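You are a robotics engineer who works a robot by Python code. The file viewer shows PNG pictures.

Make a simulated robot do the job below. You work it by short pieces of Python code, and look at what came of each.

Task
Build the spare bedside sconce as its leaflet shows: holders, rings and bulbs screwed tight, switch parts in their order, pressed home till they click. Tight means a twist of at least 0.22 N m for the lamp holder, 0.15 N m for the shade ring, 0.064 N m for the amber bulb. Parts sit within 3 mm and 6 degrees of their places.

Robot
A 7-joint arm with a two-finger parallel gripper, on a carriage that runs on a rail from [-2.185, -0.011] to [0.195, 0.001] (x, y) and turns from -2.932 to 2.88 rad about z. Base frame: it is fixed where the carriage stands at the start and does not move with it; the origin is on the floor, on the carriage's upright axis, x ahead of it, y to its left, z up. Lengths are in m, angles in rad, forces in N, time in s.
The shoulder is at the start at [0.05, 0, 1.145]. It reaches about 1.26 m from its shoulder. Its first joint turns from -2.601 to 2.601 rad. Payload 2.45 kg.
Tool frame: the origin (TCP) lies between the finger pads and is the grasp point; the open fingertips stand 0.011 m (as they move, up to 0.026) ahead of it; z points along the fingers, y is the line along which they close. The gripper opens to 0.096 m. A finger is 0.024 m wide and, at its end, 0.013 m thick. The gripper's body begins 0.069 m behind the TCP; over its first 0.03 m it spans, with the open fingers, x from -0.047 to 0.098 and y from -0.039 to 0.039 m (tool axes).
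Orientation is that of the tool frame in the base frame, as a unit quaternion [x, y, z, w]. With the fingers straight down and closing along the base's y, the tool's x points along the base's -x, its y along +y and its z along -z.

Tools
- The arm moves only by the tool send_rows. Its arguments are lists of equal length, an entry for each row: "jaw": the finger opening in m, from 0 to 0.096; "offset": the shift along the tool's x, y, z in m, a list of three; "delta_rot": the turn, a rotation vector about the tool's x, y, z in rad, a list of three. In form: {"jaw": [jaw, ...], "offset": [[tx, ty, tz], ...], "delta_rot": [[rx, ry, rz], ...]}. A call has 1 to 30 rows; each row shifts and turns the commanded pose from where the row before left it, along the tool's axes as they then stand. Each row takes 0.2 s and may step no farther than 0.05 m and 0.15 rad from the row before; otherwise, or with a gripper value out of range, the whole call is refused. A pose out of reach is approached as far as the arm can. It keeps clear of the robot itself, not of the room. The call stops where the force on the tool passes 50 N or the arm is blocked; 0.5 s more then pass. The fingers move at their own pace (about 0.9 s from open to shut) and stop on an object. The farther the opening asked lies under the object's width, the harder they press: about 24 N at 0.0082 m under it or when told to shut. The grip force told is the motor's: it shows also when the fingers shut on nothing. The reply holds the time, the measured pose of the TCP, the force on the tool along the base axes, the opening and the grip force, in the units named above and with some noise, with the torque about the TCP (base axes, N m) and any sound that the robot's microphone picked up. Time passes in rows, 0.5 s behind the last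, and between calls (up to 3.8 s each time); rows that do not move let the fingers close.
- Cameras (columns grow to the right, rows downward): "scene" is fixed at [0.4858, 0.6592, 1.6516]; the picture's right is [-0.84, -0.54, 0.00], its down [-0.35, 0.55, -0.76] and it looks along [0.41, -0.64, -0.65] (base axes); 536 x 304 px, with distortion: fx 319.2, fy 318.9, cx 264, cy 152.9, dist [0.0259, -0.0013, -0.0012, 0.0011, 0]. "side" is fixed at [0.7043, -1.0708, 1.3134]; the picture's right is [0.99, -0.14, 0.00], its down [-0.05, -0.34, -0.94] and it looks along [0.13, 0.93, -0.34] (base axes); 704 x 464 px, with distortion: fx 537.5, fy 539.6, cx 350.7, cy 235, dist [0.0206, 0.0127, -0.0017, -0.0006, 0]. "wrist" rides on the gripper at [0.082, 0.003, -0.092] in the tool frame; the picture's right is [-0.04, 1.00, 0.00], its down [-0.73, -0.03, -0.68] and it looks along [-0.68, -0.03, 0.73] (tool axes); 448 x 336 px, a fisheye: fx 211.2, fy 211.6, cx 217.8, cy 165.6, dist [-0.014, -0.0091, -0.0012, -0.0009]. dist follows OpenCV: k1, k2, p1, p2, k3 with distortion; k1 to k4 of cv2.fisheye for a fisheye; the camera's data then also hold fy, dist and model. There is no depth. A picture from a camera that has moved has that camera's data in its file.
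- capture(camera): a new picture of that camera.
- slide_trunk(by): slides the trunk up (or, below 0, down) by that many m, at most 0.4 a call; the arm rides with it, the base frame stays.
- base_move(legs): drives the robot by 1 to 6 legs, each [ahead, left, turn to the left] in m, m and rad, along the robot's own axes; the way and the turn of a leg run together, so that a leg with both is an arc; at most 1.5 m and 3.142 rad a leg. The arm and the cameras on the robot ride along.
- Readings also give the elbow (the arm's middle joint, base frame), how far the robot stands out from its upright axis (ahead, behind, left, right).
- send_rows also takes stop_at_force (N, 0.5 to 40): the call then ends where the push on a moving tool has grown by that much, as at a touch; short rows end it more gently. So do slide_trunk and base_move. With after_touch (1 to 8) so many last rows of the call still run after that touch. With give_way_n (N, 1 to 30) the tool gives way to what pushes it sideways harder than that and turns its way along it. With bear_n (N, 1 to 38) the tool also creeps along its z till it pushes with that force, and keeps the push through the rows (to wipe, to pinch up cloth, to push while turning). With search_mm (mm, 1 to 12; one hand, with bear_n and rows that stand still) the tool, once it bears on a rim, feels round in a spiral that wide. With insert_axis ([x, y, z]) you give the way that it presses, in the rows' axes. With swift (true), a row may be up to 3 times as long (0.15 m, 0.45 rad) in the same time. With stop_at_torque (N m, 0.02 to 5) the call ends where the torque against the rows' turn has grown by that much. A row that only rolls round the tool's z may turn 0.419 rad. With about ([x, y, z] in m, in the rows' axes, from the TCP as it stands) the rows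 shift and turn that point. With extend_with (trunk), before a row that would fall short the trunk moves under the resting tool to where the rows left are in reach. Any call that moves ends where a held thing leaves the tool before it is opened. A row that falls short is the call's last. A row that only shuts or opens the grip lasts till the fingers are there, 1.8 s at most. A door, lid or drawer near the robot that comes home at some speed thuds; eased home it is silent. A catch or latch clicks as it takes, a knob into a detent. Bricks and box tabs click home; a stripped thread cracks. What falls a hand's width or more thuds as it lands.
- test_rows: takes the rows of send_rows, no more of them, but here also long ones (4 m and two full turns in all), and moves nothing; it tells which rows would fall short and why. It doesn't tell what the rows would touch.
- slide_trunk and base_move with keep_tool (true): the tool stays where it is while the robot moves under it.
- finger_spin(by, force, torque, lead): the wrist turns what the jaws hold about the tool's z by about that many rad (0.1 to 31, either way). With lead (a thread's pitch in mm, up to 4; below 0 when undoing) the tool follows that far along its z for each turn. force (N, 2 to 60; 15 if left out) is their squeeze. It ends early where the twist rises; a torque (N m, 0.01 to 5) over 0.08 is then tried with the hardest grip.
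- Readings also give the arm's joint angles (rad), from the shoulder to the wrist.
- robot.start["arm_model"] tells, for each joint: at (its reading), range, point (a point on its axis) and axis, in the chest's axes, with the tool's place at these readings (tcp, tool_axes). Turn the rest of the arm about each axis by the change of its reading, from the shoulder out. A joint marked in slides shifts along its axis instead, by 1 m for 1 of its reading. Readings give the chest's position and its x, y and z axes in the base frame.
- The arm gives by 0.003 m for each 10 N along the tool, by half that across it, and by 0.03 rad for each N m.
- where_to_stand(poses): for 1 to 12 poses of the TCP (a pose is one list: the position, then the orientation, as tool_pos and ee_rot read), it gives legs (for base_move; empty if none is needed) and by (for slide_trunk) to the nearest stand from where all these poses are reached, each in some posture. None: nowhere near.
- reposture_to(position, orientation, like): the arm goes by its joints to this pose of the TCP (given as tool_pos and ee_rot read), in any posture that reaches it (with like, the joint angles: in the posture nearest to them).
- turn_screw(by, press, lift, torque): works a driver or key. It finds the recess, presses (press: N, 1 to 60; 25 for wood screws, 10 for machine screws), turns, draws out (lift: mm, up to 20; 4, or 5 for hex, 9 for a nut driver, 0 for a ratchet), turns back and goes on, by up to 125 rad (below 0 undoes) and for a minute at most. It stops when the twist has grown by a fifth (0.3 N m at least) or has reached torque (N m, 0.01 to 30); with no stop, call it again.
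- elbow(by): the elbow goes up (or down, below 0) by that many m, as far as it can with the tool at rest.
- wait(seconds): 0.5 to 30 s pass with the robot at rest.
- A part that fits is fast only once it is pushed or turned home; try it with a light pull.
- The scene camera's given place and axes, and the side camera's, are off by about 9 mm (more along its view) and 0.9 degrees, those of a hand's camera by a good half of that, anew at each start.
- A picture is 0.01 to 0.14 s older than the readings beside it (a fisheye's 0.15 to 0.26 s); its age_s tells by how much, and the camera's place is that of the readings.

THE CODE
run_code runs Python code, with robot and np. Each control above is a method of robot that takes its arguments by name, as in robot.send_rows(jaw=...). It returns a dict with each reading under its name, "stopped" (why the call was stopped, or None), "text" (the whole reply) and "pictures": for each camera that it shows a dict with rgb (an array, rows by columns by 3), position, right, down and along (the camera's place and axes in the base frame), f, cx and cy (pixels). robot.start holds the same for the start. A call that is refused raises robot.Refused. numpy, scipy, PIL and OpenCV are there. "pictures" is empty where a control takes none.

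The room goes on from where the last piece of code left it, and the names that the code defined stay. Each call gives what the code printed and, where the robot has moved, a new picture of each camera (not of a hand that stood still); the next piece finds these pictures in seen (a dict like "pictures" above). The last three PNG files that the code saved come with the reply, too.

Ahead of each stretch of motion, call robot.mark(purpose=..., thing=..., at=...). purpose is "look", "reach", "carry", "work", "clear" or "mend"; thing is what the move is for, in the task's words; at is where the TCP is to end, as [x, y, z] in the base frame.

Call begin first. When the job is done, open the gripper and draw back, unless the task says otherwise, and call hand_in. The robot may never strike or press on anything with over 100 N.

Request:
begin()

```text
The code runs in /workdir/runs/start0.
time: 0.0
tool_pos: [0.5109, -0.5657, 1.1402]
ee_rot: [0.0, 1.0, -0.001, 0.0]
force: [-0.5, -0.1, 0.3]
ft_torque: [-0.01, 0.01, -0.01]
opening: 0.096
gripper_force: 0.0
joint angles: [0.887, 1.854, 0.15, 0.15, 0.0, -1.854, -0.887]
elbow: [0.4479, -0.4921, 1.33]
trunk travel left (down, up): [-0.65, 0.06]
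robot x, y, heading: [0.0003, 0.0001, -0.003]
stands out: [0.563, 2.395, 0.299, 0.634]
chest position: [-0.0006, -0.0003, 1.1439]
chest axes: [[1.0, 0.0, 0.0], [0.0, 1.0, 0.0], [0.0, 0.0, 1.0]]
at 0 s; pictures: scene, wrist, side
```

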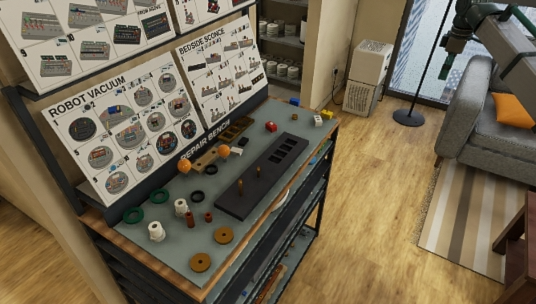

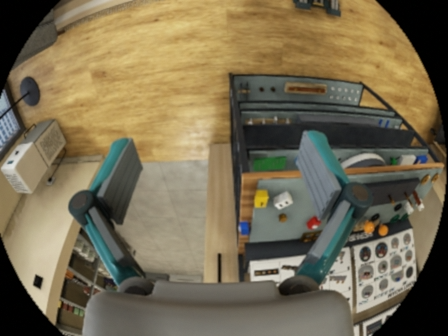

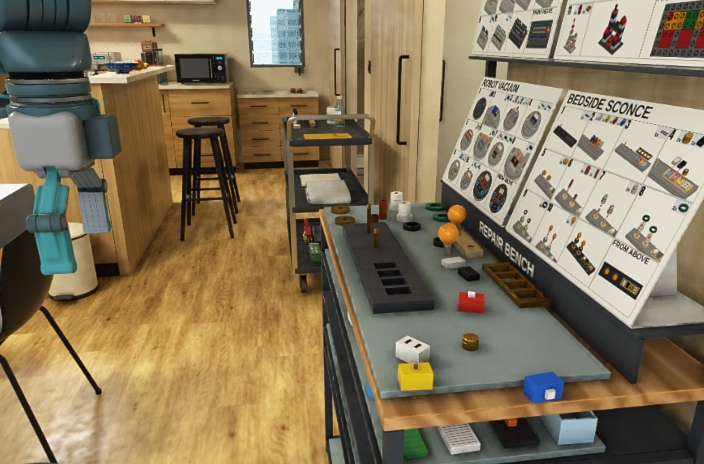

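```python
import cv2, json
from PIL import Image
s=robot.start
for k,v in s.items():
    if k!='pictures': print(k, v)
for k,p in s['pictures'].items():
    print(k,{a:b for a,b in p.items() if a!='rgb'})
def up(p,box,sc,name):
    im=p['rgb'] if isinstance(p,dict) else p
    x0,y0,x1,y1=box
    c=cv2.resize(np.ascontiguousarray(im[y0:y1,x0:x1]),None,fx=sc,fy=sc,interpolation=cv2.INTER_LANCZOS4)
    Image.fromarray(c).save(name)
P=s['pictures']
up(P['side'],(490,80,704,330),5,'a.png')
up(P['side'],(310,180,620,420),4,'b.png')
up(P['scene'],(100,10,350,290),4,'c.png')
print([m for m in dir(robot) if not m.startswith('_')])
```

```text
stopped None
text time: 0.0
tool_pos: [0.5109, -0.5657, 1.1402]
ee_rot: [0.0, 1.0, -0.001, 0.0]
force: [-0.5, -0.1, 0.3]
ft_torque: [-0.01, 0.01, -0.01]
opening: 0.096
gripper_force: 0.0
joint angles: [0.887, 1.854, 0.15, 0.15, 0.0, -1.854, -0.887]
elbow: [0.4479, -0.4921, 1.33]
trunk travel left (down, up): [-0.65, 0.06]
robot x, y, heading: [0.0003, 0.0001, -0.003]
stands out: [0.563, 2.395, 0.299, 0.634]
chest position: [-0.0006, -0.0003, 1.1439]
chest axes: [[1.0, 0.0, 0.0], [0.0, 1.0, 0.0], [0.0, 0.0, 1.0]]
time 0.0
tool_pos [0.5109, -0.5657, 1.1402]
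ee_rot [0.0, 1.0, -0.001, 0.0]
force [-0.5, -0.1, 0.3]
ft_torque [-0.01, 0.01, -0.01]
opening 0.096
gripper_force 0.0
joint angles [0.887, 1.854, 0.15, 0.15, 0.0, -1.854, -0.887]
elbow [0.4479, -0.4921, 1.33]
trunk travel left (down, up) [-0.65, 0.06]
robot x, y, heading [0.0003, 0.0001, -0.003]
stands out [0.563, 2.395, 0.299, 0.634]
chest position [-0.0006, -0.0003, 1.1439]
chest axes [[1.0, 0.0, 0.0], [0.0, 1.0, 0.0], [0.0, 0.0, 1.0]]
arm_model {'at': [0.88645, 1.85441, 0.14957, 0.14957, 0.0, -1.85441, -0.88628], 'range': [[-2.56563, 2.56563], [0.66323, 2.40855], [0.0, 0.29671], [0.0, 0.29671], [-2.86234, 2.86234], [-2.00713, 2.00713], [-3.00197, 3.00197]], 'point': [[0.05, 0.0, -0.13], [0.05, 0.0, 0.0], [0.3471, -0.3641, 0.137], [0.45, -0.4902, 0.1844], [0.45, -0.4902, 0.1844], [0.5107, -0.5646, 0.2124], [0.5107, -0.5646, 0.1474]], 'axis': [[0.0, 0.0, -1.0], [-0.7748, -0.6322, 0.0], [0.607, -0.7438, 0.2798], [0.607, -0.7438, 0.2798], [0.607, -0.7438, 0.2798], [-0.7748, -0.6322, 0.0], [0.0, 0.0, -1.0]], 'slides': [False, False, True, True, False, False, False], 'tcp': [0.5107, -0.5646, -0.0042], 'tool_axes': [[-1.0, 0.0, 0.0], [0.0, 1.0, 0.0], [0.0, 0.0, -1.0]]}
scene {'position': array([0.4858, 0.6592, 1.6516]), 'right': array([-0.8446, -0.5353,  0.    ]), 'down': array([-0.3486,  0.55  , -0.7589]), 'along': array([ 0.4063, -0.641 , -0.6512]), 'f': 319.2, 'cx': 264.0, 'cy': 152.9, 'fy': 318.9, 'dist': array([ 0.0259, -0.0013, -0.0012,  0.0011,  0.    ]), 'model': 'radial', 'age_s': 0.02}
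wrist {'position': array([ 0.4273, -0.5617,  1.2334]), 'right': array([0.0391, 0.9992, 0.    ]), 'down': array([ 0.7334, -0.0286,  0.6792]), 'along': array([ 0.6786, -0.0265, -0.734 ]), 'f': 211.2, 'cx': 217.8, 'cy': 165.6, 'fy': 211.6, 'dist': array([-0.014 , -0.0091, -0.0012, -0.0009]), 'model': 'fisheye', 'age_s': 0.253}
side {'position': array([ 0.7043, -1.0708,  1.3134]), 'right': array([ 0.99  , -0.1408,  0.    ]), 'down': array([-0.0484, -0.3402, -0.9391]), 'along': array([ 0.1322,  0.9298, -0.3436]), 'f': 537.5, 'cx': 350.7, 'cy': 235.0, 'fy': 539.6, 'dist': array([ 0.0206,  0.0127, -0.0017, -0.0006,  0.    ]), 'model': 'radial', 'age_s': 0.044}
['Refused', 'start']
at 0 s; pictures: a.png, b.png, c.png
```

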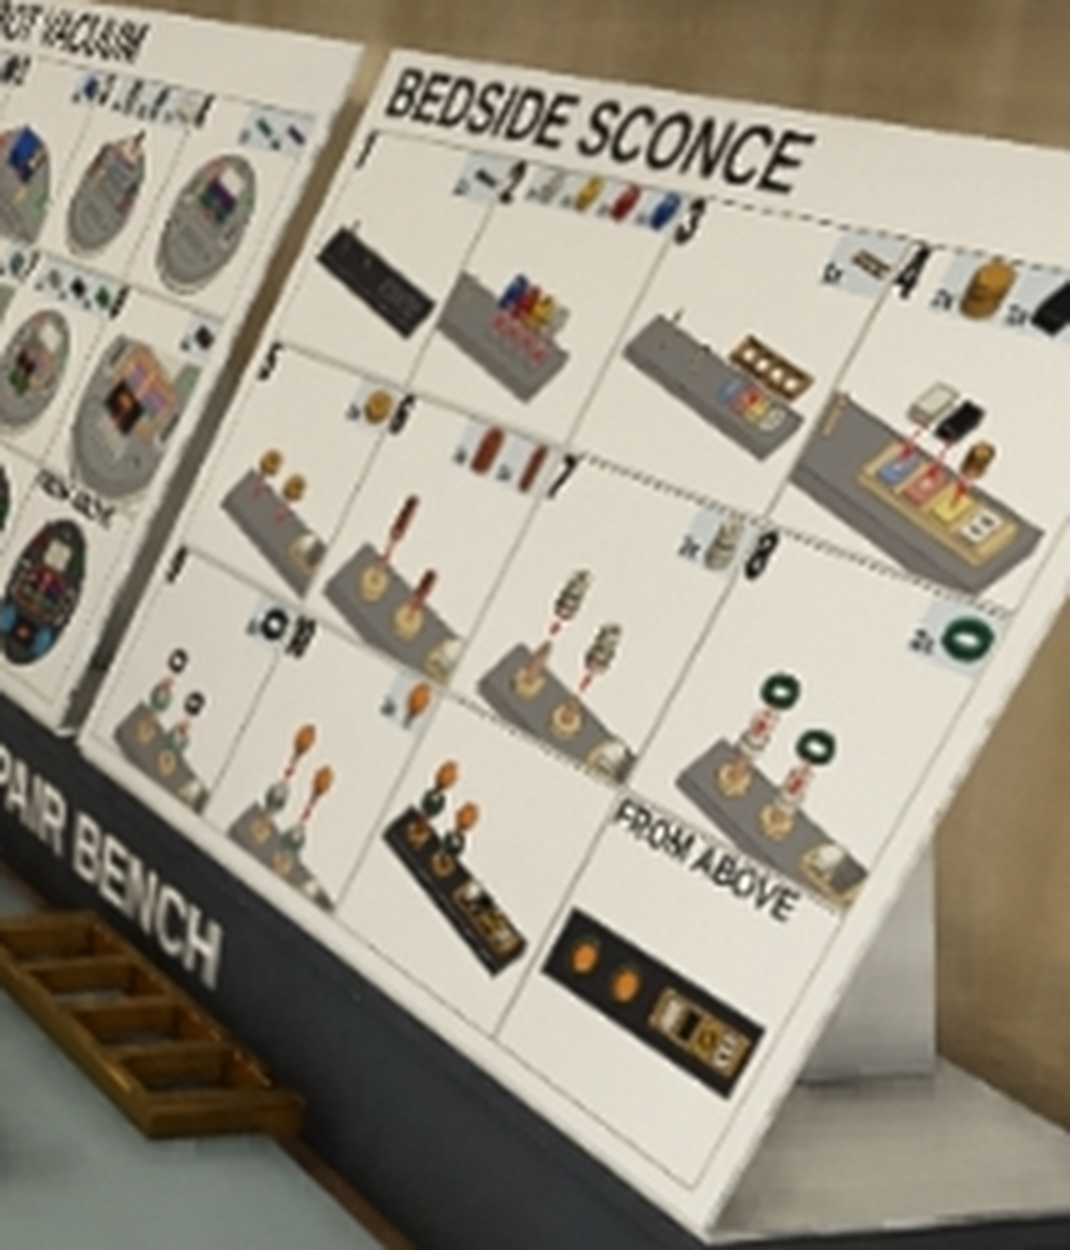

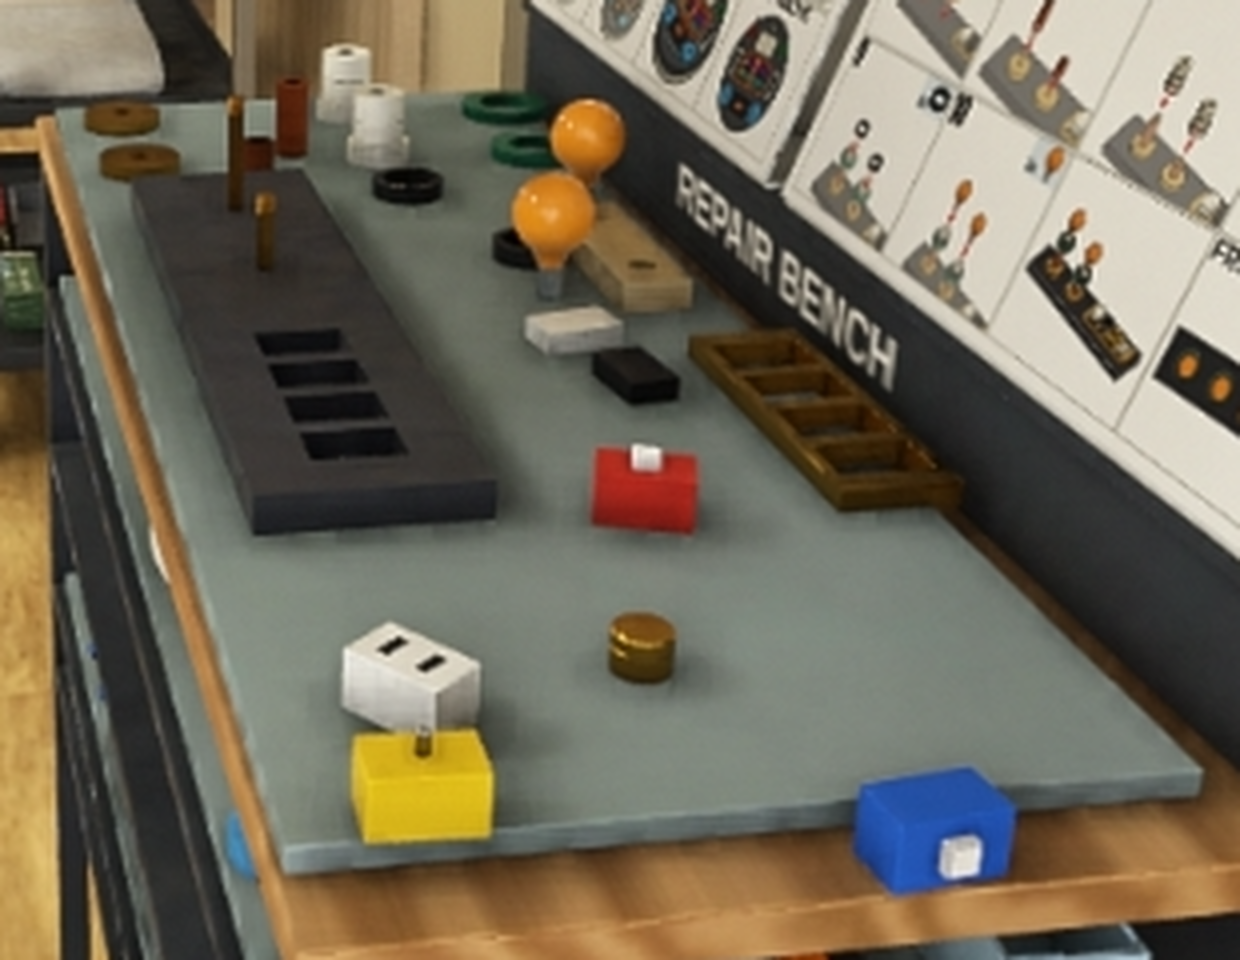

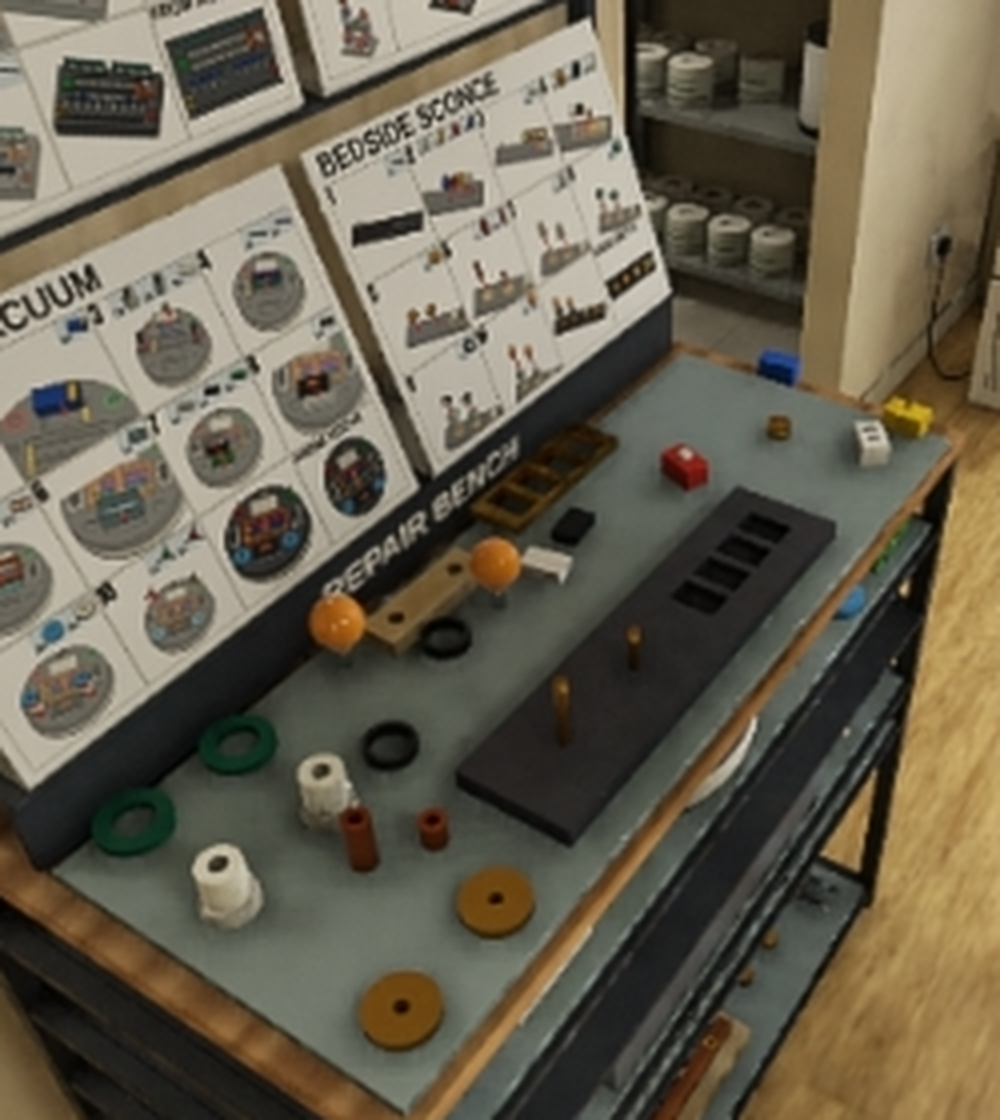

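```python
from scipy.spatial.transform import Rotation as Rot
from scipy.optimize import least_squares
def avgcap(cam,n=8):
    ims=[];
    for i in range(n):
        r=robot.capture(camera=cam); p=r['pictures'][cam]; ims.append(p['rgb'].astype(np.float32))
    q=dict(p); q['rgb']=np.clip(np.mean(ims,0),0,255).astype(np.uint8); q['f32']=np.mean(ims,0)
    return q
S0=avgcap('side',10); C0=avgcap('scene',10); W0=avgcap('wrist',6)
def camR(p): 
    M=np.array([p['right'],p['down'],p['along']],float)
    u,_,vt=np.linalg.svd(M); return u@vt
def proj(p,X):
    X=np.atleast_2d(np.array(X,float)); Xc=(X-p['position'])@camR(p).T
    if p['model']=='fisheye':
        r=np.hypot(Xc[:,0],Xc[:,1]); th=np.arctan2(r,Xc[:,2]); k=p['dist']
        td=th*(1+k[0]*th**2+k[1]*th**4+k[2]*th**6+k[3]*th**8); s=td/np.maximum(r,1e-12)
        x=Xc[:,0]*s; y=Xc[:,1]*s
    else:
        a=Xc[:,0]/Xc[:,2]; b=Xc[:,1]/Xc[:,2]; k1,k2,p1,p2,k3=p['dist']; r2=a*a+b*b
        g=1+k1*r2+k2*r2*r2+k3*r2**3
        x=a*g+2*p1*a*b+p2*(r2+2*a*a); y=b*g+p1*(r2+2*b*b)+2*p2*a*b
    return np.stack([p['f']*x+p['cx'],p['fy']*y+p['cy']],1)
def ray(p,uv):
    uv=np.atleast_2d(np.array(uv,float)); x=(uv[:,0]-p['cx'])/p['f']; y=(uv[:,1]-p['cy'])/p['fy']
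    if p['model']=='fisheye':
        td=np.hypot(x,y); th=td.copy(); k=p['dist']
        for i in range(15): th=td/(1+k[0]*th**2+k[1]*th**4+k[2]*th**6+k[3]*th**8)
        s=np.sin(th)/np.maximum(td,1e-12); d=np.stack([x*s,y*s,np.cos(th)],1)
    else:
        k1,k2,p1,p2,k3=p['dist']; a=x.copy(); b=y.copy()
        for i in range(10):
            r2=a*a+b*b; g=1+k1*r2+k2*r2*r2+k3*r2**3
            a,b=(x-(2*p1*a*b+p2*(r2+2*a*a)))/g,(y-(p1*(r2+2*b*b)+2*p2*a*b))/g
        d=np.stack([a,b,np.ones_like(a)],1); d/=np.linalg.norm(d,axis=1)[:,None]
    return d@camR(p)
def onz(p,uv,z):
    d=ray(p,uv); t=(z-p['position'][2])/d[:,2]; return np.squeeze(p['position']+d*t[:,None])
def tri(obs):
    A=np.zeros((3,3));b=np.zeros(3)
    for p,uv in obs:
        d=ray(p,uv)[0]; M=np.eye(3)-np.outer(d,d); A+=M; b+=M@p['position']
    X=np.linalg.solve(A,b)
    return X,[np.round(proj(p,X)[0]-np.array(uv),1) for p,uv in obs]
def zoom(p,box,sc,name=None,grid=10,gamma=1.0):
    im=p['rgb'] if isinstance(p,dict) else p
    x0,y0,x1,y1=box
    c=cv2.resize(np.ascontiguousarray(im[y0:y1,x0:x1]),None,fx=sc,fy=sc,interpolation=cv2.INTER_CUBIC)
    if gamma!=1: c=(255*(c/255.)**gamma).astype(np.uint8)
    if grid:
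        for x in range((x0//grid+1)*grid,x1,grid):
            X=int((x-x0+.5)*sc); cv2.line(c,(X,0),(X,8),(255,255,0),1); cv2.putText(c,str(x),(X-12,20),0,0.38,(255,255,0),1)
            for y in range((y0//grid+1)*grid,y1,grid):
                cv2.circle(c,(X,int((y-y0+.5)*sc)),1,(0,255,255),-1)
        for y in range((y0//grid+1)*grid,y1,grid):
            Y=int((y-y0+.5)*sc); cv2.line(c,(0,Y),(8,Y),(255,255,0),1); cv2.putText(c,str(y),(10,Y+4),0,0.38,(255,255,0),1)
    if name: Image.fromarray(c).save(name)
    return c
np.set_printoptions(precision=4,suppress=True,linewidth=160)
zoom(S0,(320,180,480,320),8,'a.png',gamma=0.75)
zoom(C0,(190,90,345,225),8,'b.png',gamma=0.75)
zoom(S0,(380,255,620,415),5,'c.png',gamma=0.75)
```

```text
at 0 s; pictures: a.png, b.png, c.png
```

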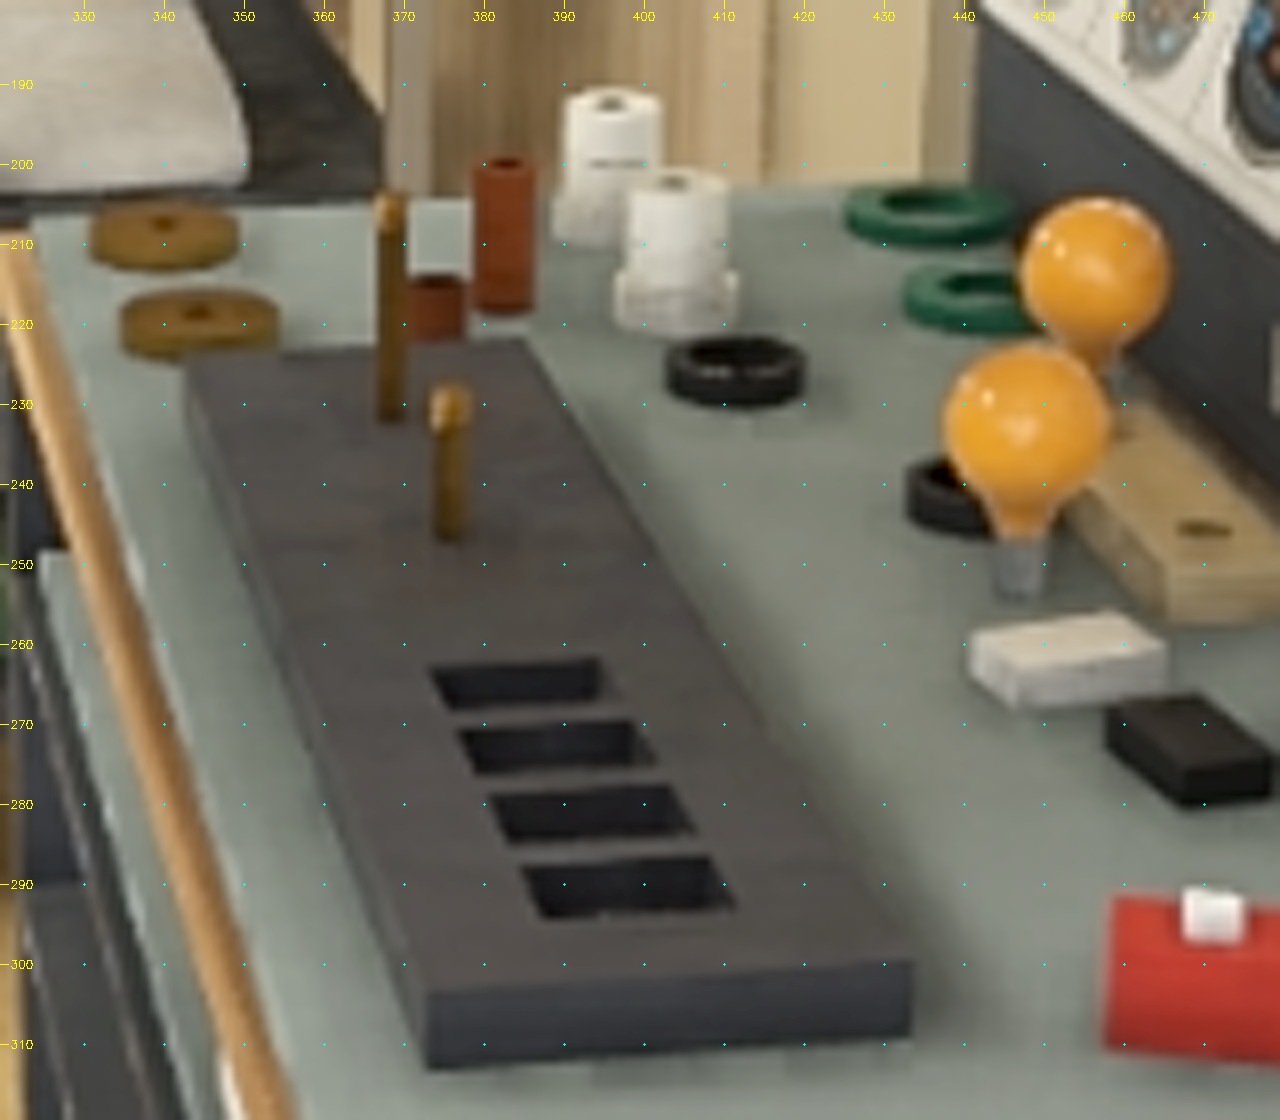

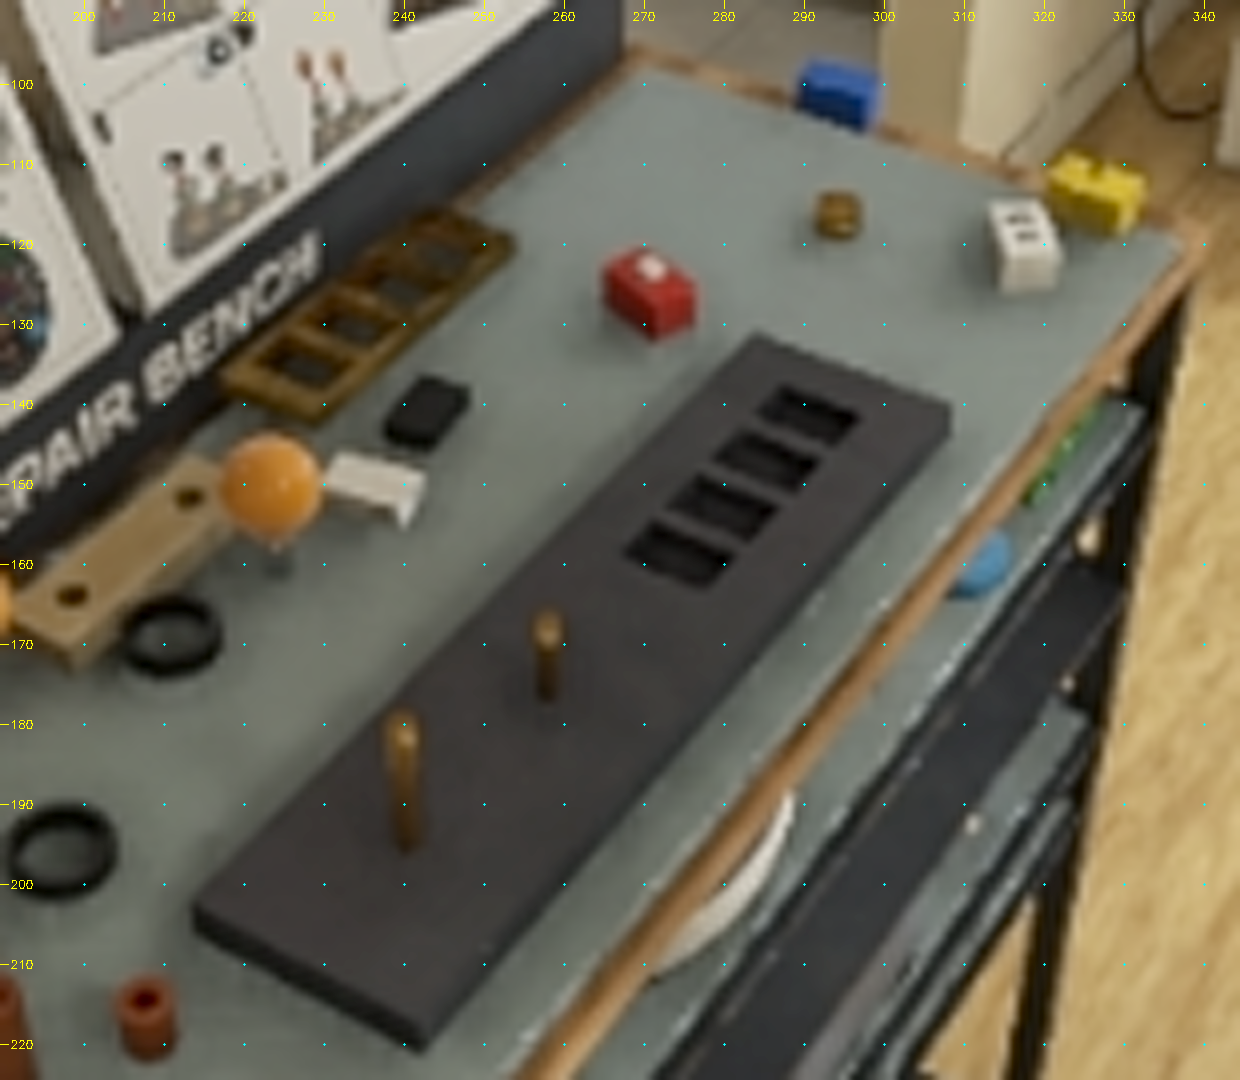

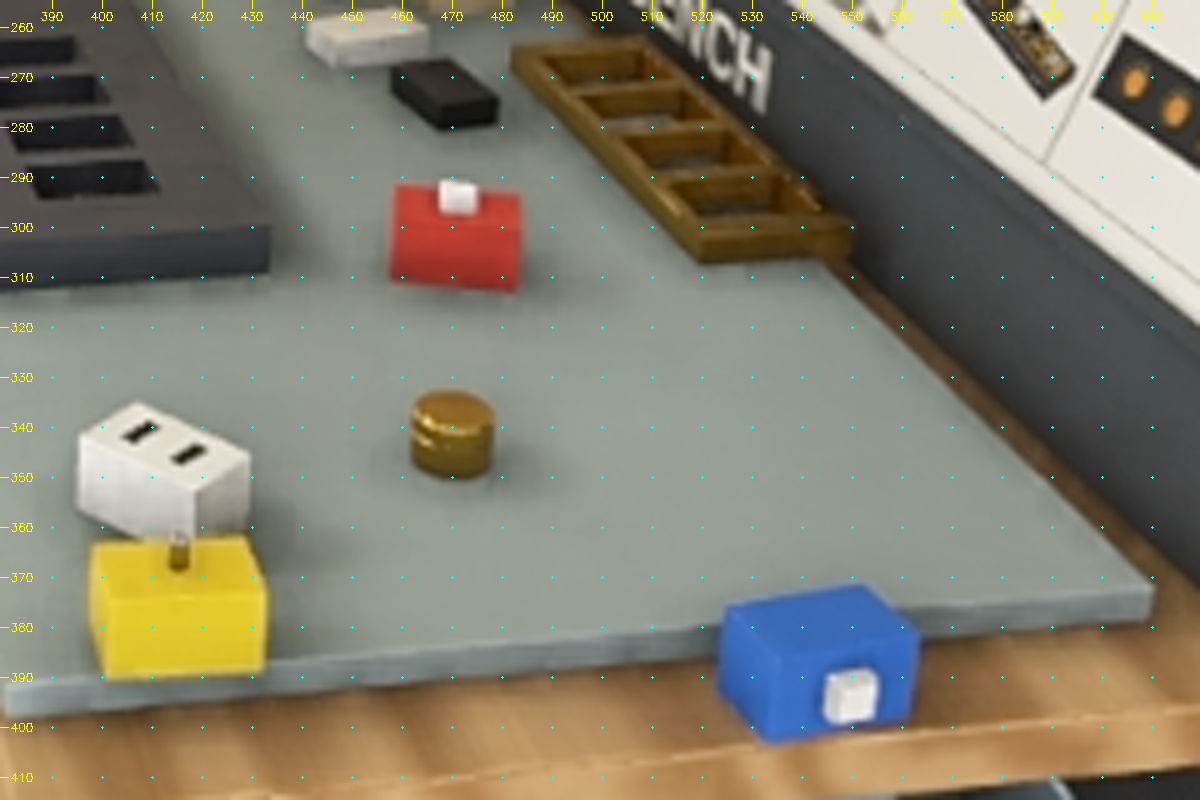

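```python
pts={'plate_-x-y':((373,303),(308,140.5)),'plate_+x-y':((433.6,299.6),(284,131)),'plate_-x+y':((342.5,225),(242,219)),'plate_+x+y':((385,221.8),(213.5,202.5)),
'rodL_base':((368.3,231.8),(240.3,194.8)),'rodL_top':((368.2,204),(239.8,179.3)),'rodS_base':((375.7,246.5),(257.8,176.3)),'rodS_top':((375.6,228.5),(258,167)),
'red_post':((471,291.5),(271,122)),'knob_top':((470,336.5),(294.3,115.5)),'yel_post':((415.3,362),(327.7,110)),'white_top':((412.5,343.2),(317.3,117.8)),
'bulb1':((447.8,232.5),(223.3,150.2)),'blk':((468,271.5),(243,140)),'whitecap':((453,260),(236,149.5)),
'mat+x-y':((610,371.5),(270.5,98)),'mat-x-y':((381,391.5),(337,119.5)),'ring1':((411.5,224),(197.3,195)),'sleeveS':((374,214.5),(207.7,214.5))}
for k,(a,b) in pts.items():
    X,e=tri([(S0,a),(C0,b)]); print(k,X,e)
zoom(C0,(110,135,250,290),8,'a.png',gamma=0.75)
zoom(W0,(225,150,448,300),5,'b.png',gamma=0.85)
# rectify leaflet
src=np.float32([[567.5,89],[740,121],[631,328],[505,229]])
dst=np.float32([[0,0],[1400,0],[1400,1100],[0,1100]])
H=cv2.getPerspectiveTransform(src,dst)
Image.fromarray(cv2.warpPerspective(S0['rgb'],H,(1400,1100),flags=cv2.INTER_LANCZOS4)).save('c.png')
```

```text
plate_-x-y [ 0.8604 -0.2502  0.8833] [array([ 0.2, -0.1]), array([0.1, 0.1])]
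plate_+x-y [ 0.9683 -0.253   0.8838] [array([ 0.4, -0.3]), array([0.2, 0.2])]
plate_-x+y [0.8626 0.1886 0.8754] [array([-0.1,  0. ]), array([-0., -0.])]
plate_+x+y [0.9716 0.1873 0.8799] [array([ 0.4, -0.3]), array([0.3, 0.3])]
rodL_base [0.9175 0.1172 0.8813] [array([ 0.8, -0.5]), array([0.5, 0.4])]
rodL_top [0.9163 0.1156 0.9508] [array([ 0.9, -0.5]), array([0.6, 0.5])]
rodS_base [0.9162 0.0173 0.8822] [array([ 0.6, -0.4]), array([0.3, 0.3])]
rodS_top [0.9153 0.0162 0.9248] [array([ 0.7, -0.4]), array([0.4, 0.4])]
red_post [ 1.0333 -0.2597  0.8987] [array([ 0.7, -0.5]), array([0.2, 0.3])]
knob_top [ 0.989  -0.3772  0.881 ] [array([-0.1,  0. ]), array([-0., -0.])]
yel_post [ 0.8772 -0.464   0.9011] [array([-1.3,  0.7]), array([-0.4, -0.3])]
white_top [ 0.8923 -0.3995  0.8911] [array([ 0.2, -0.1]), array([0.1, 0.1])]
bulb1 [1.0741 0.     0.9139] [array([ 0.9, -0.7]), array([0.4, 0.5])]
blk [ 1.0784 -0.1251  0.8752] [array([ 0.9, -0.7]), array([0.4, 0.4])]
whitecap [ 1.0674 -0.0637  0.8752] [array([ 0.8, -0.6]), array([0.4, 0.4])]
mat+x-y [ 1.165  -0.4697  0.8641] [array([-0.,  0.]), array([-0., -0.])]
mat-x-y [ 0.8306 -0.4707  0.8642] [array([-0.4,  0.2]), array([-0.1, -0.1])]
ring1 [1.0405 0.1859 0.8716] [array([ 0.6, -0.5]), array([0.4, 0.4])]
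sleeveS [0.9528 0.2362 0.8846] [array([ 0.6, -0.4]), array([0.4, 0.4])]
at 0 s; pictures: a.png, b.png, c.png
```

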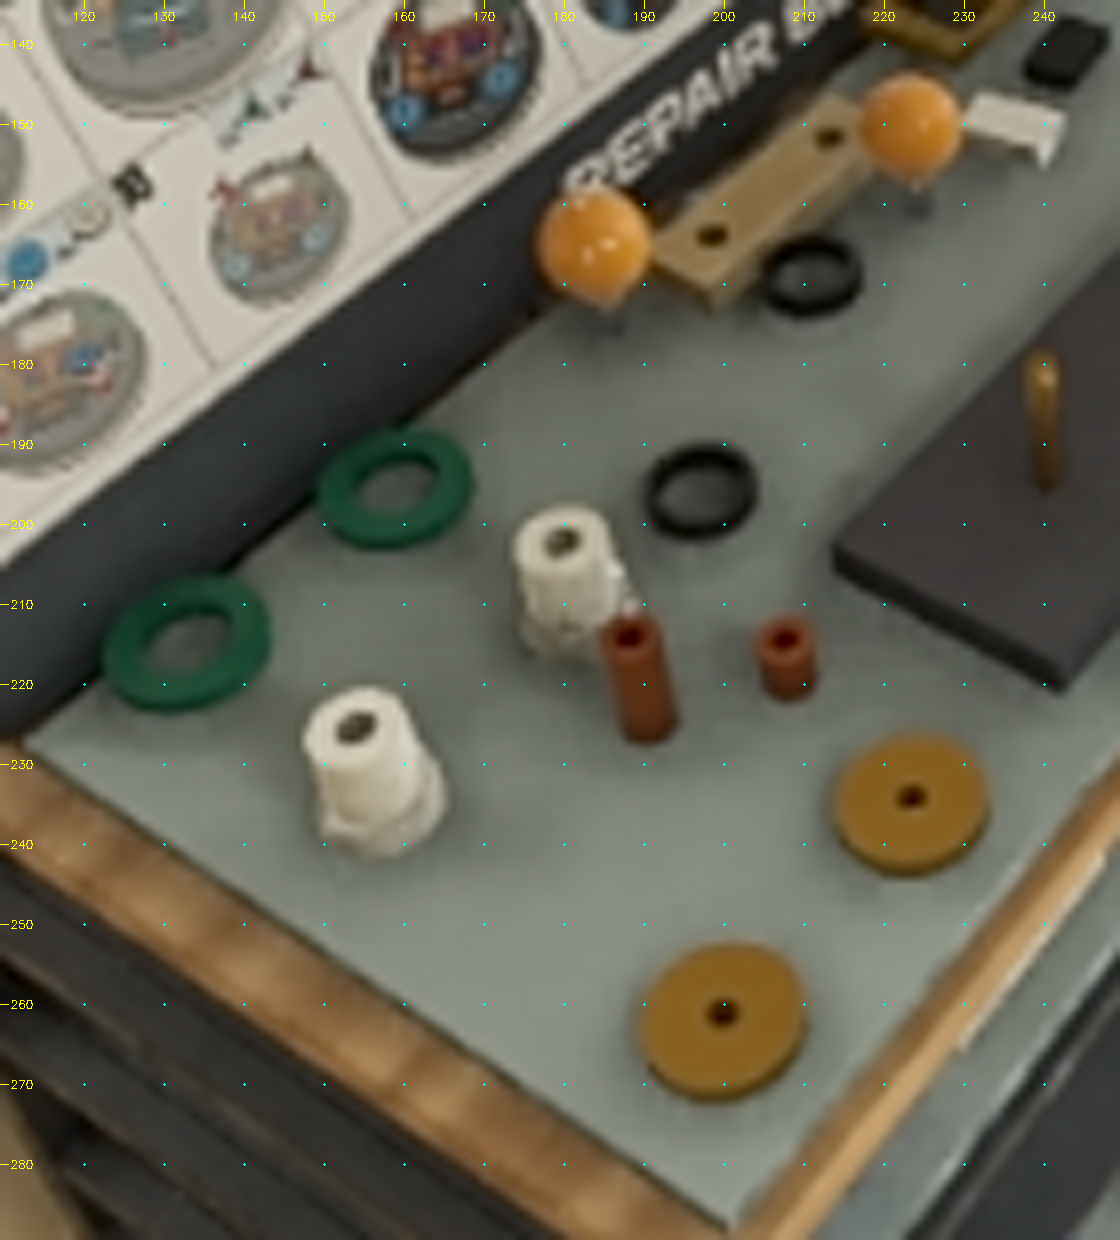

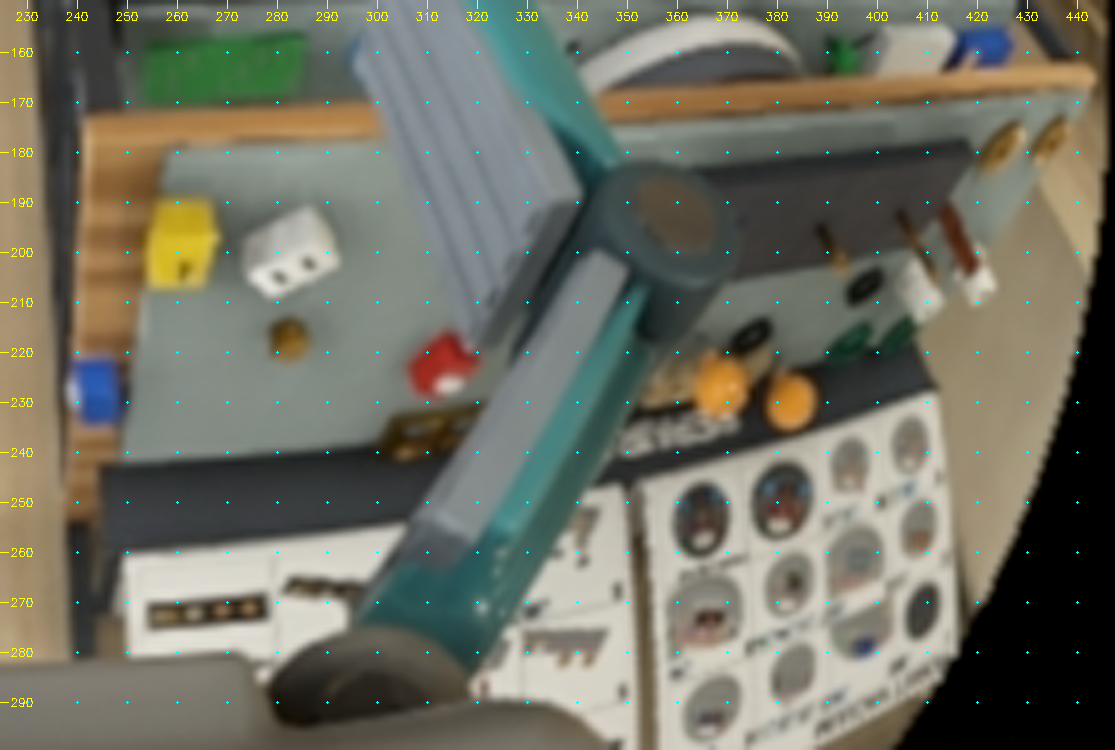

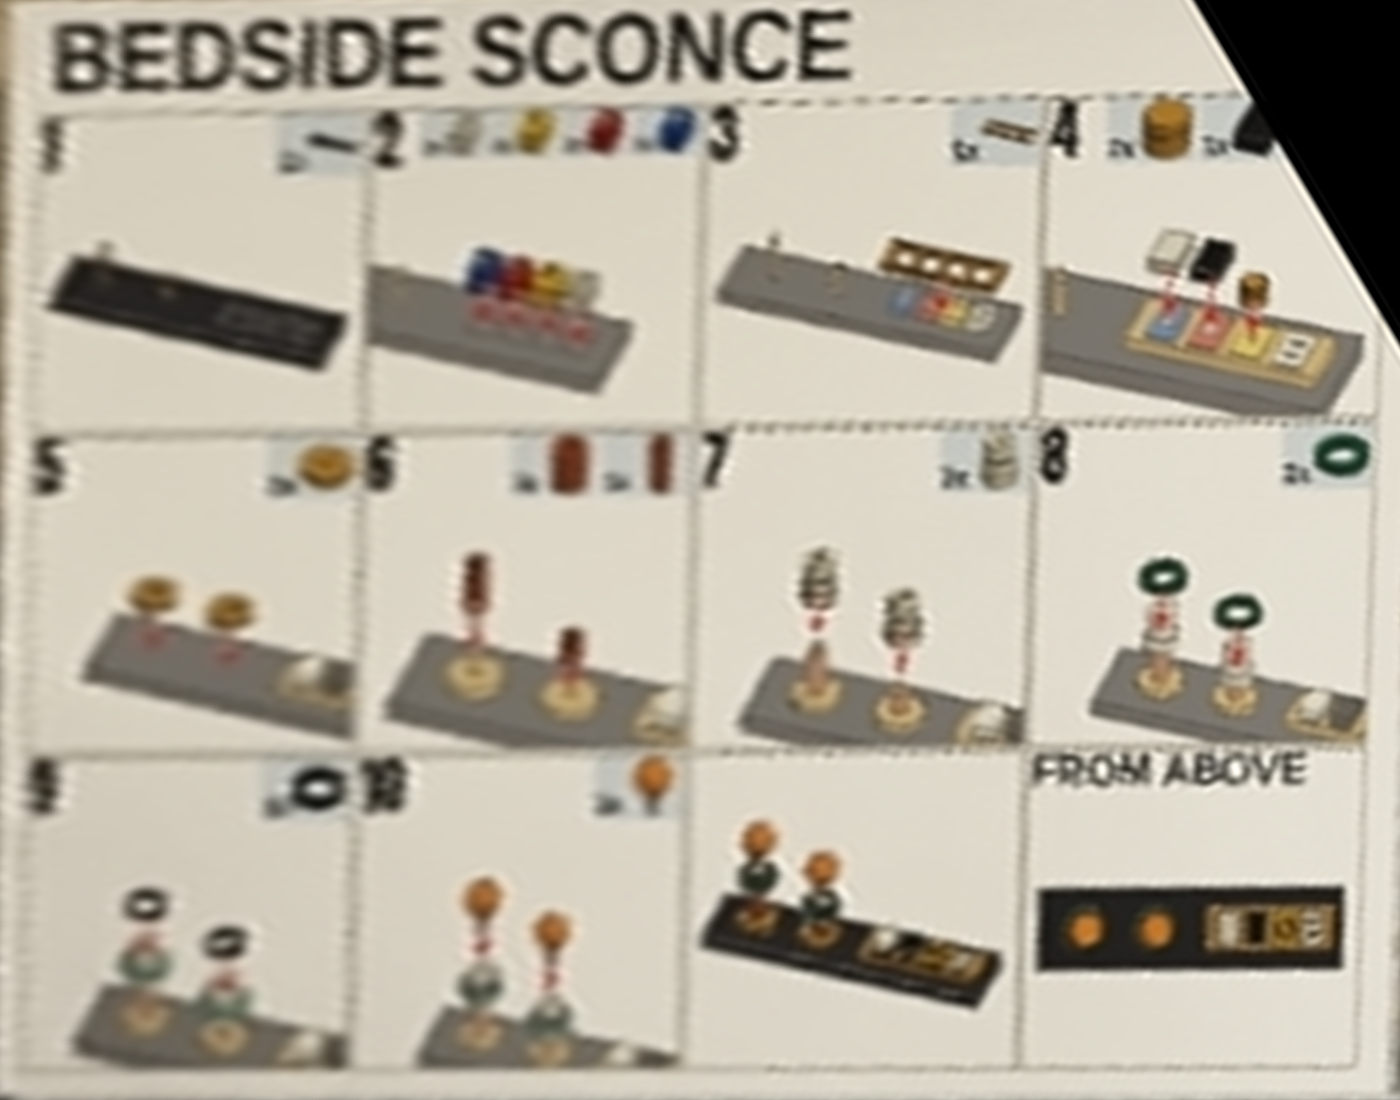

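```python
for i in range(5):
    r=robot.capture(camera='wrist'); p=r['pictures']['wrist']
    print(r.get('time'),r.get('tool_pos'),r.get('ee_rot'),p['position'],p['along'],p['right'])
print(r.keys()); print(r['text'])
def Rdown(yaw):  # yaw 0: tool x = -X, y = +Y
    return Rot.from_euler('z',yaw)*Rot.from_quat([0,1,0,0])
def pose(p,R): return list(map(float,p))+list(map(float,R.as_quat()))
Rb=Rot.from_euler('x',np.radians(45))*Rdown(np.pi/2)
print(Rb.as_matrix())
r=robot.where_to_stand(poses=[pose([0.89,-0.4,0.89],Rdown(np.pi/2)),pose([1.15,-0.17,0.89],Rdown(np.pi/2)),pose([1.13,0.35,0.88],Rdown(0)),pose([0.917,0.117,1.08],Rdown(0)),pose([1.03,-0.5,0.875],Rb)])
print(r['text'])
# lines in side view
for nm,uv,z in [('frame near-left',(519,307),0.864),('frame near-right',(549.5,305.5),0.864),('frame far-left',(482,269),0.864),('board foot near',(636,384),0.856),('board foot',(580,330),0.856),('blue',(533,403),0.856),('blue2',(562,399),0.856),('blue3',(523.5,392),0.856),('bench edge',(385,421),0.856),('bench edge',(620,396),0.856)]:
    print(nm,onz(S0,uv,z))
zoom(S0,(480,220,704,464),5,'a.png',grid=20,gamma=0.7)
```

```text
None None None [ 0.4273 -0.5617  1.2334] [ 0.6786 -0.0265 -0.734 ] [0.0391 0.9992 0.    ]
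None None None [ 0.4273 -0.5617  1.2334] [ 0.6786 -0.0265 -0.734 ] [0.0391 0.9992 0.    ]
None None None [ 0.4273 -0.5617  1.2334] [ 0.6786 -0.0265 -0.734 ] [0.0391 0.9992 0.    ]
None None None [ 0.4273 -0.5617  1.2334] [ 0.6786 -0.0265 -0.734 ] [0.0391 0.9992 0.    ]
None None None [ 0.4273 -0.5617  1.2334] [ 0.6786 -0.0265 -0.734 ] [0.0391 0.9992 0.    ]
dict_keys(['stopped', 'text', 'taken', 'pictures'])
taken
[[-0.     -1.      0.    ]
 [-0.7071  0.      0.7071]
 [-0.7071  0.     -0.7071]]
legs: None
by: None
frame near-left [ 1.1215 -0.2654  0.864 ]
frame near-right [ 1.1778 -0.2675  0.864 ]
frame far-left [ 1.118  -0.0958  0.864 ]
board foot near [ 1.1915 -0.4914  0.856 ]
board foot [ 1.194  -0.3423  0.856 ]
blue [ 1.0297 -0.5118  0.856 ]
blue2 [ 1.0722 -0.509   0.856 ]
blue3 [ 1.0276 -0.4876  0.856 ]
bench edge [ 0.8268 -0.5197  0.856 ]
bench edge [ 1.1531 -0.5133  0.856 ]
at 0 s; pictures: scene, wrist, side, a.png
```

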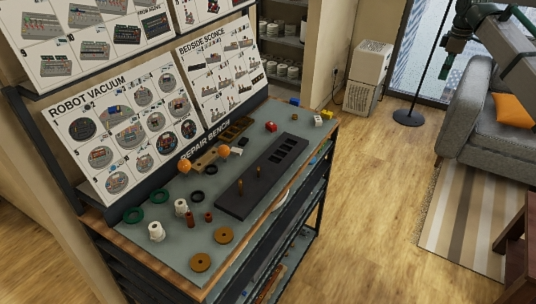

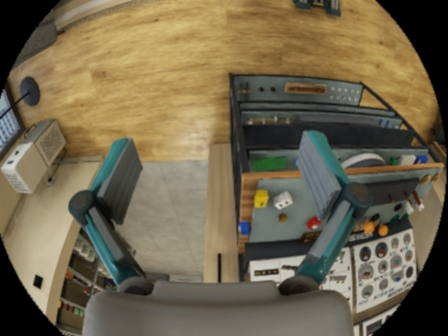

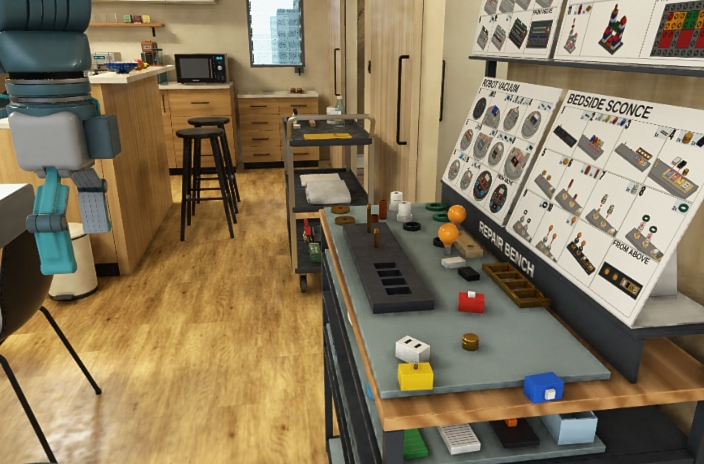

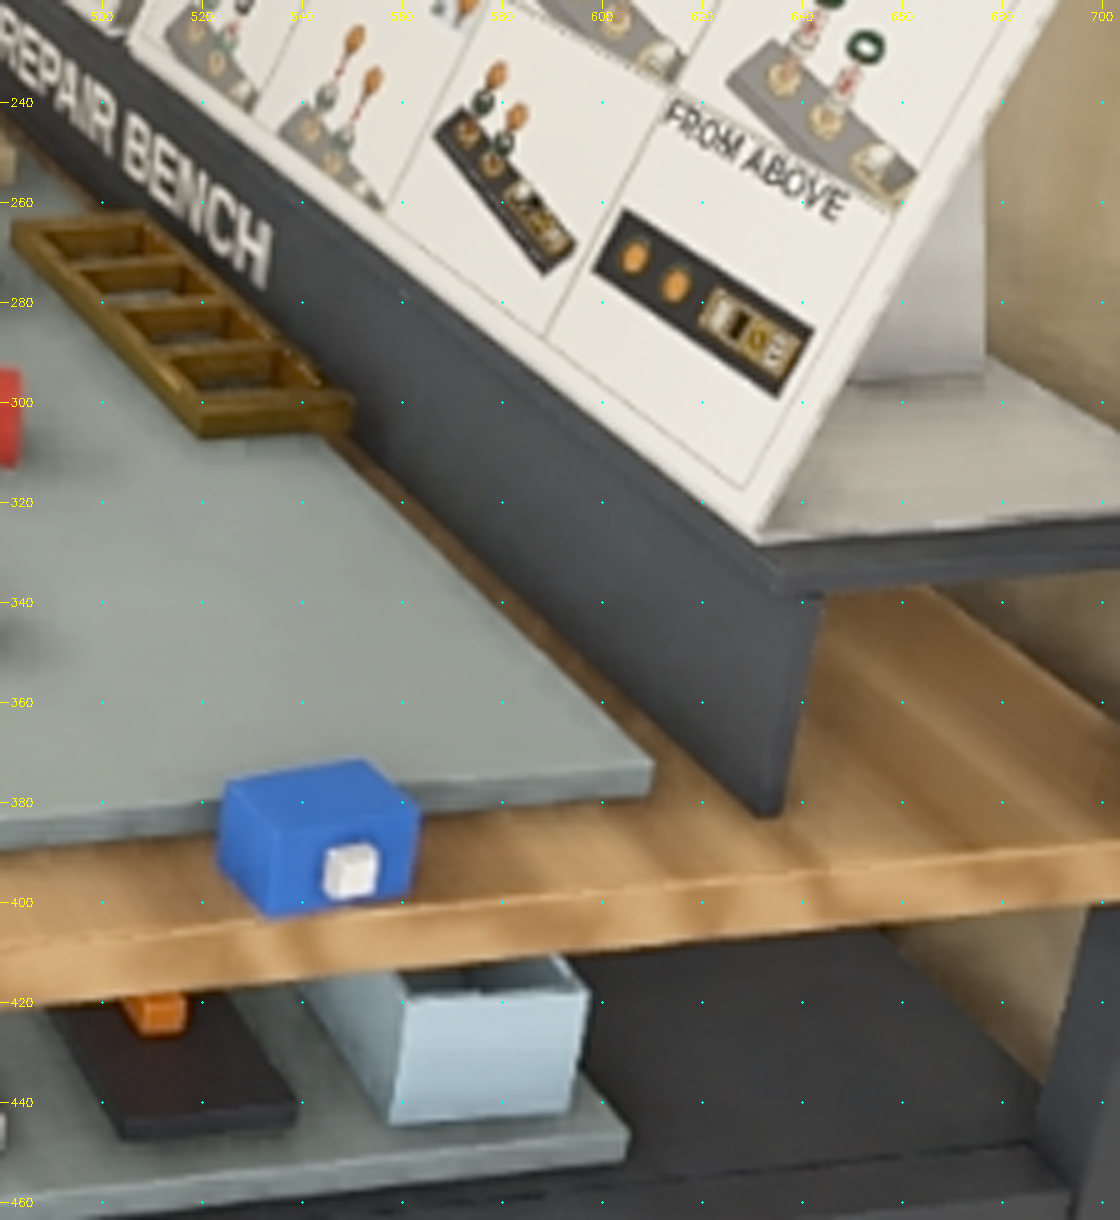

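```python
tests={'white':pose([0.89,-0.4,0.89],Rdown(np.pi/2)),'frame':pose([1.15,-0.17,0.89],Rdown(np.pi/2)),'green':pose([1.13,0.35,0.88],Rdown(0)),'bulb':pose([0.917,0.117,1.08],Rdown(0))}
for a in (0,20,30,45,60,75): tests['blue%d'%a]=pose([1.05,-0.5,0.875],Rot.from_euler('x',np.radians(a))*Rdown(np.pi/2))
for k,v in tests.items():
    r=robot.where_to_stand(poses=[v]); print(k,r['text'].replace('\n',' | '))
r=robot.where_to_stand(poses=[tests[k] for k in ('white','frame','green','bulb')]); print(r['text'])
zoom(S0,(0,0,160,300),4,'a.png',grid=20,gamma=0.8)
zoom(W0,(60,110,390,336),4,'b.png',grid=20,gamma=0.8)
```

```text
white legs: [[0.1452, 0.0007, 0.0]] | by: 0.0
frame legs: [[0.1924, 0.0009, 0.0]] | by: 0.0
green legs: [[0.1924, 0.0009, 0.0]] | by: 0.0
bulb legs: [[0.0698, 0.0003, 0.0]] | by: 0.0
blue0 legs: [[0.1924, 0.0009, 0.0]] | by: 0.0
blue20 legs: [[0.1924, 0.0009, 0.0], [0.0, 0.0, -0.262]] | by: -0.1
blue30 legs: None | by: None
blue45 legs: None | by: None
blue60 legs: None | by: None
blue75 legs: None | by: None
legs: [[0.1924, 0.0009, 0.0]]
by: 0.0
at 0 s; pictures: scene, wrist, side, a.png, b.png
```

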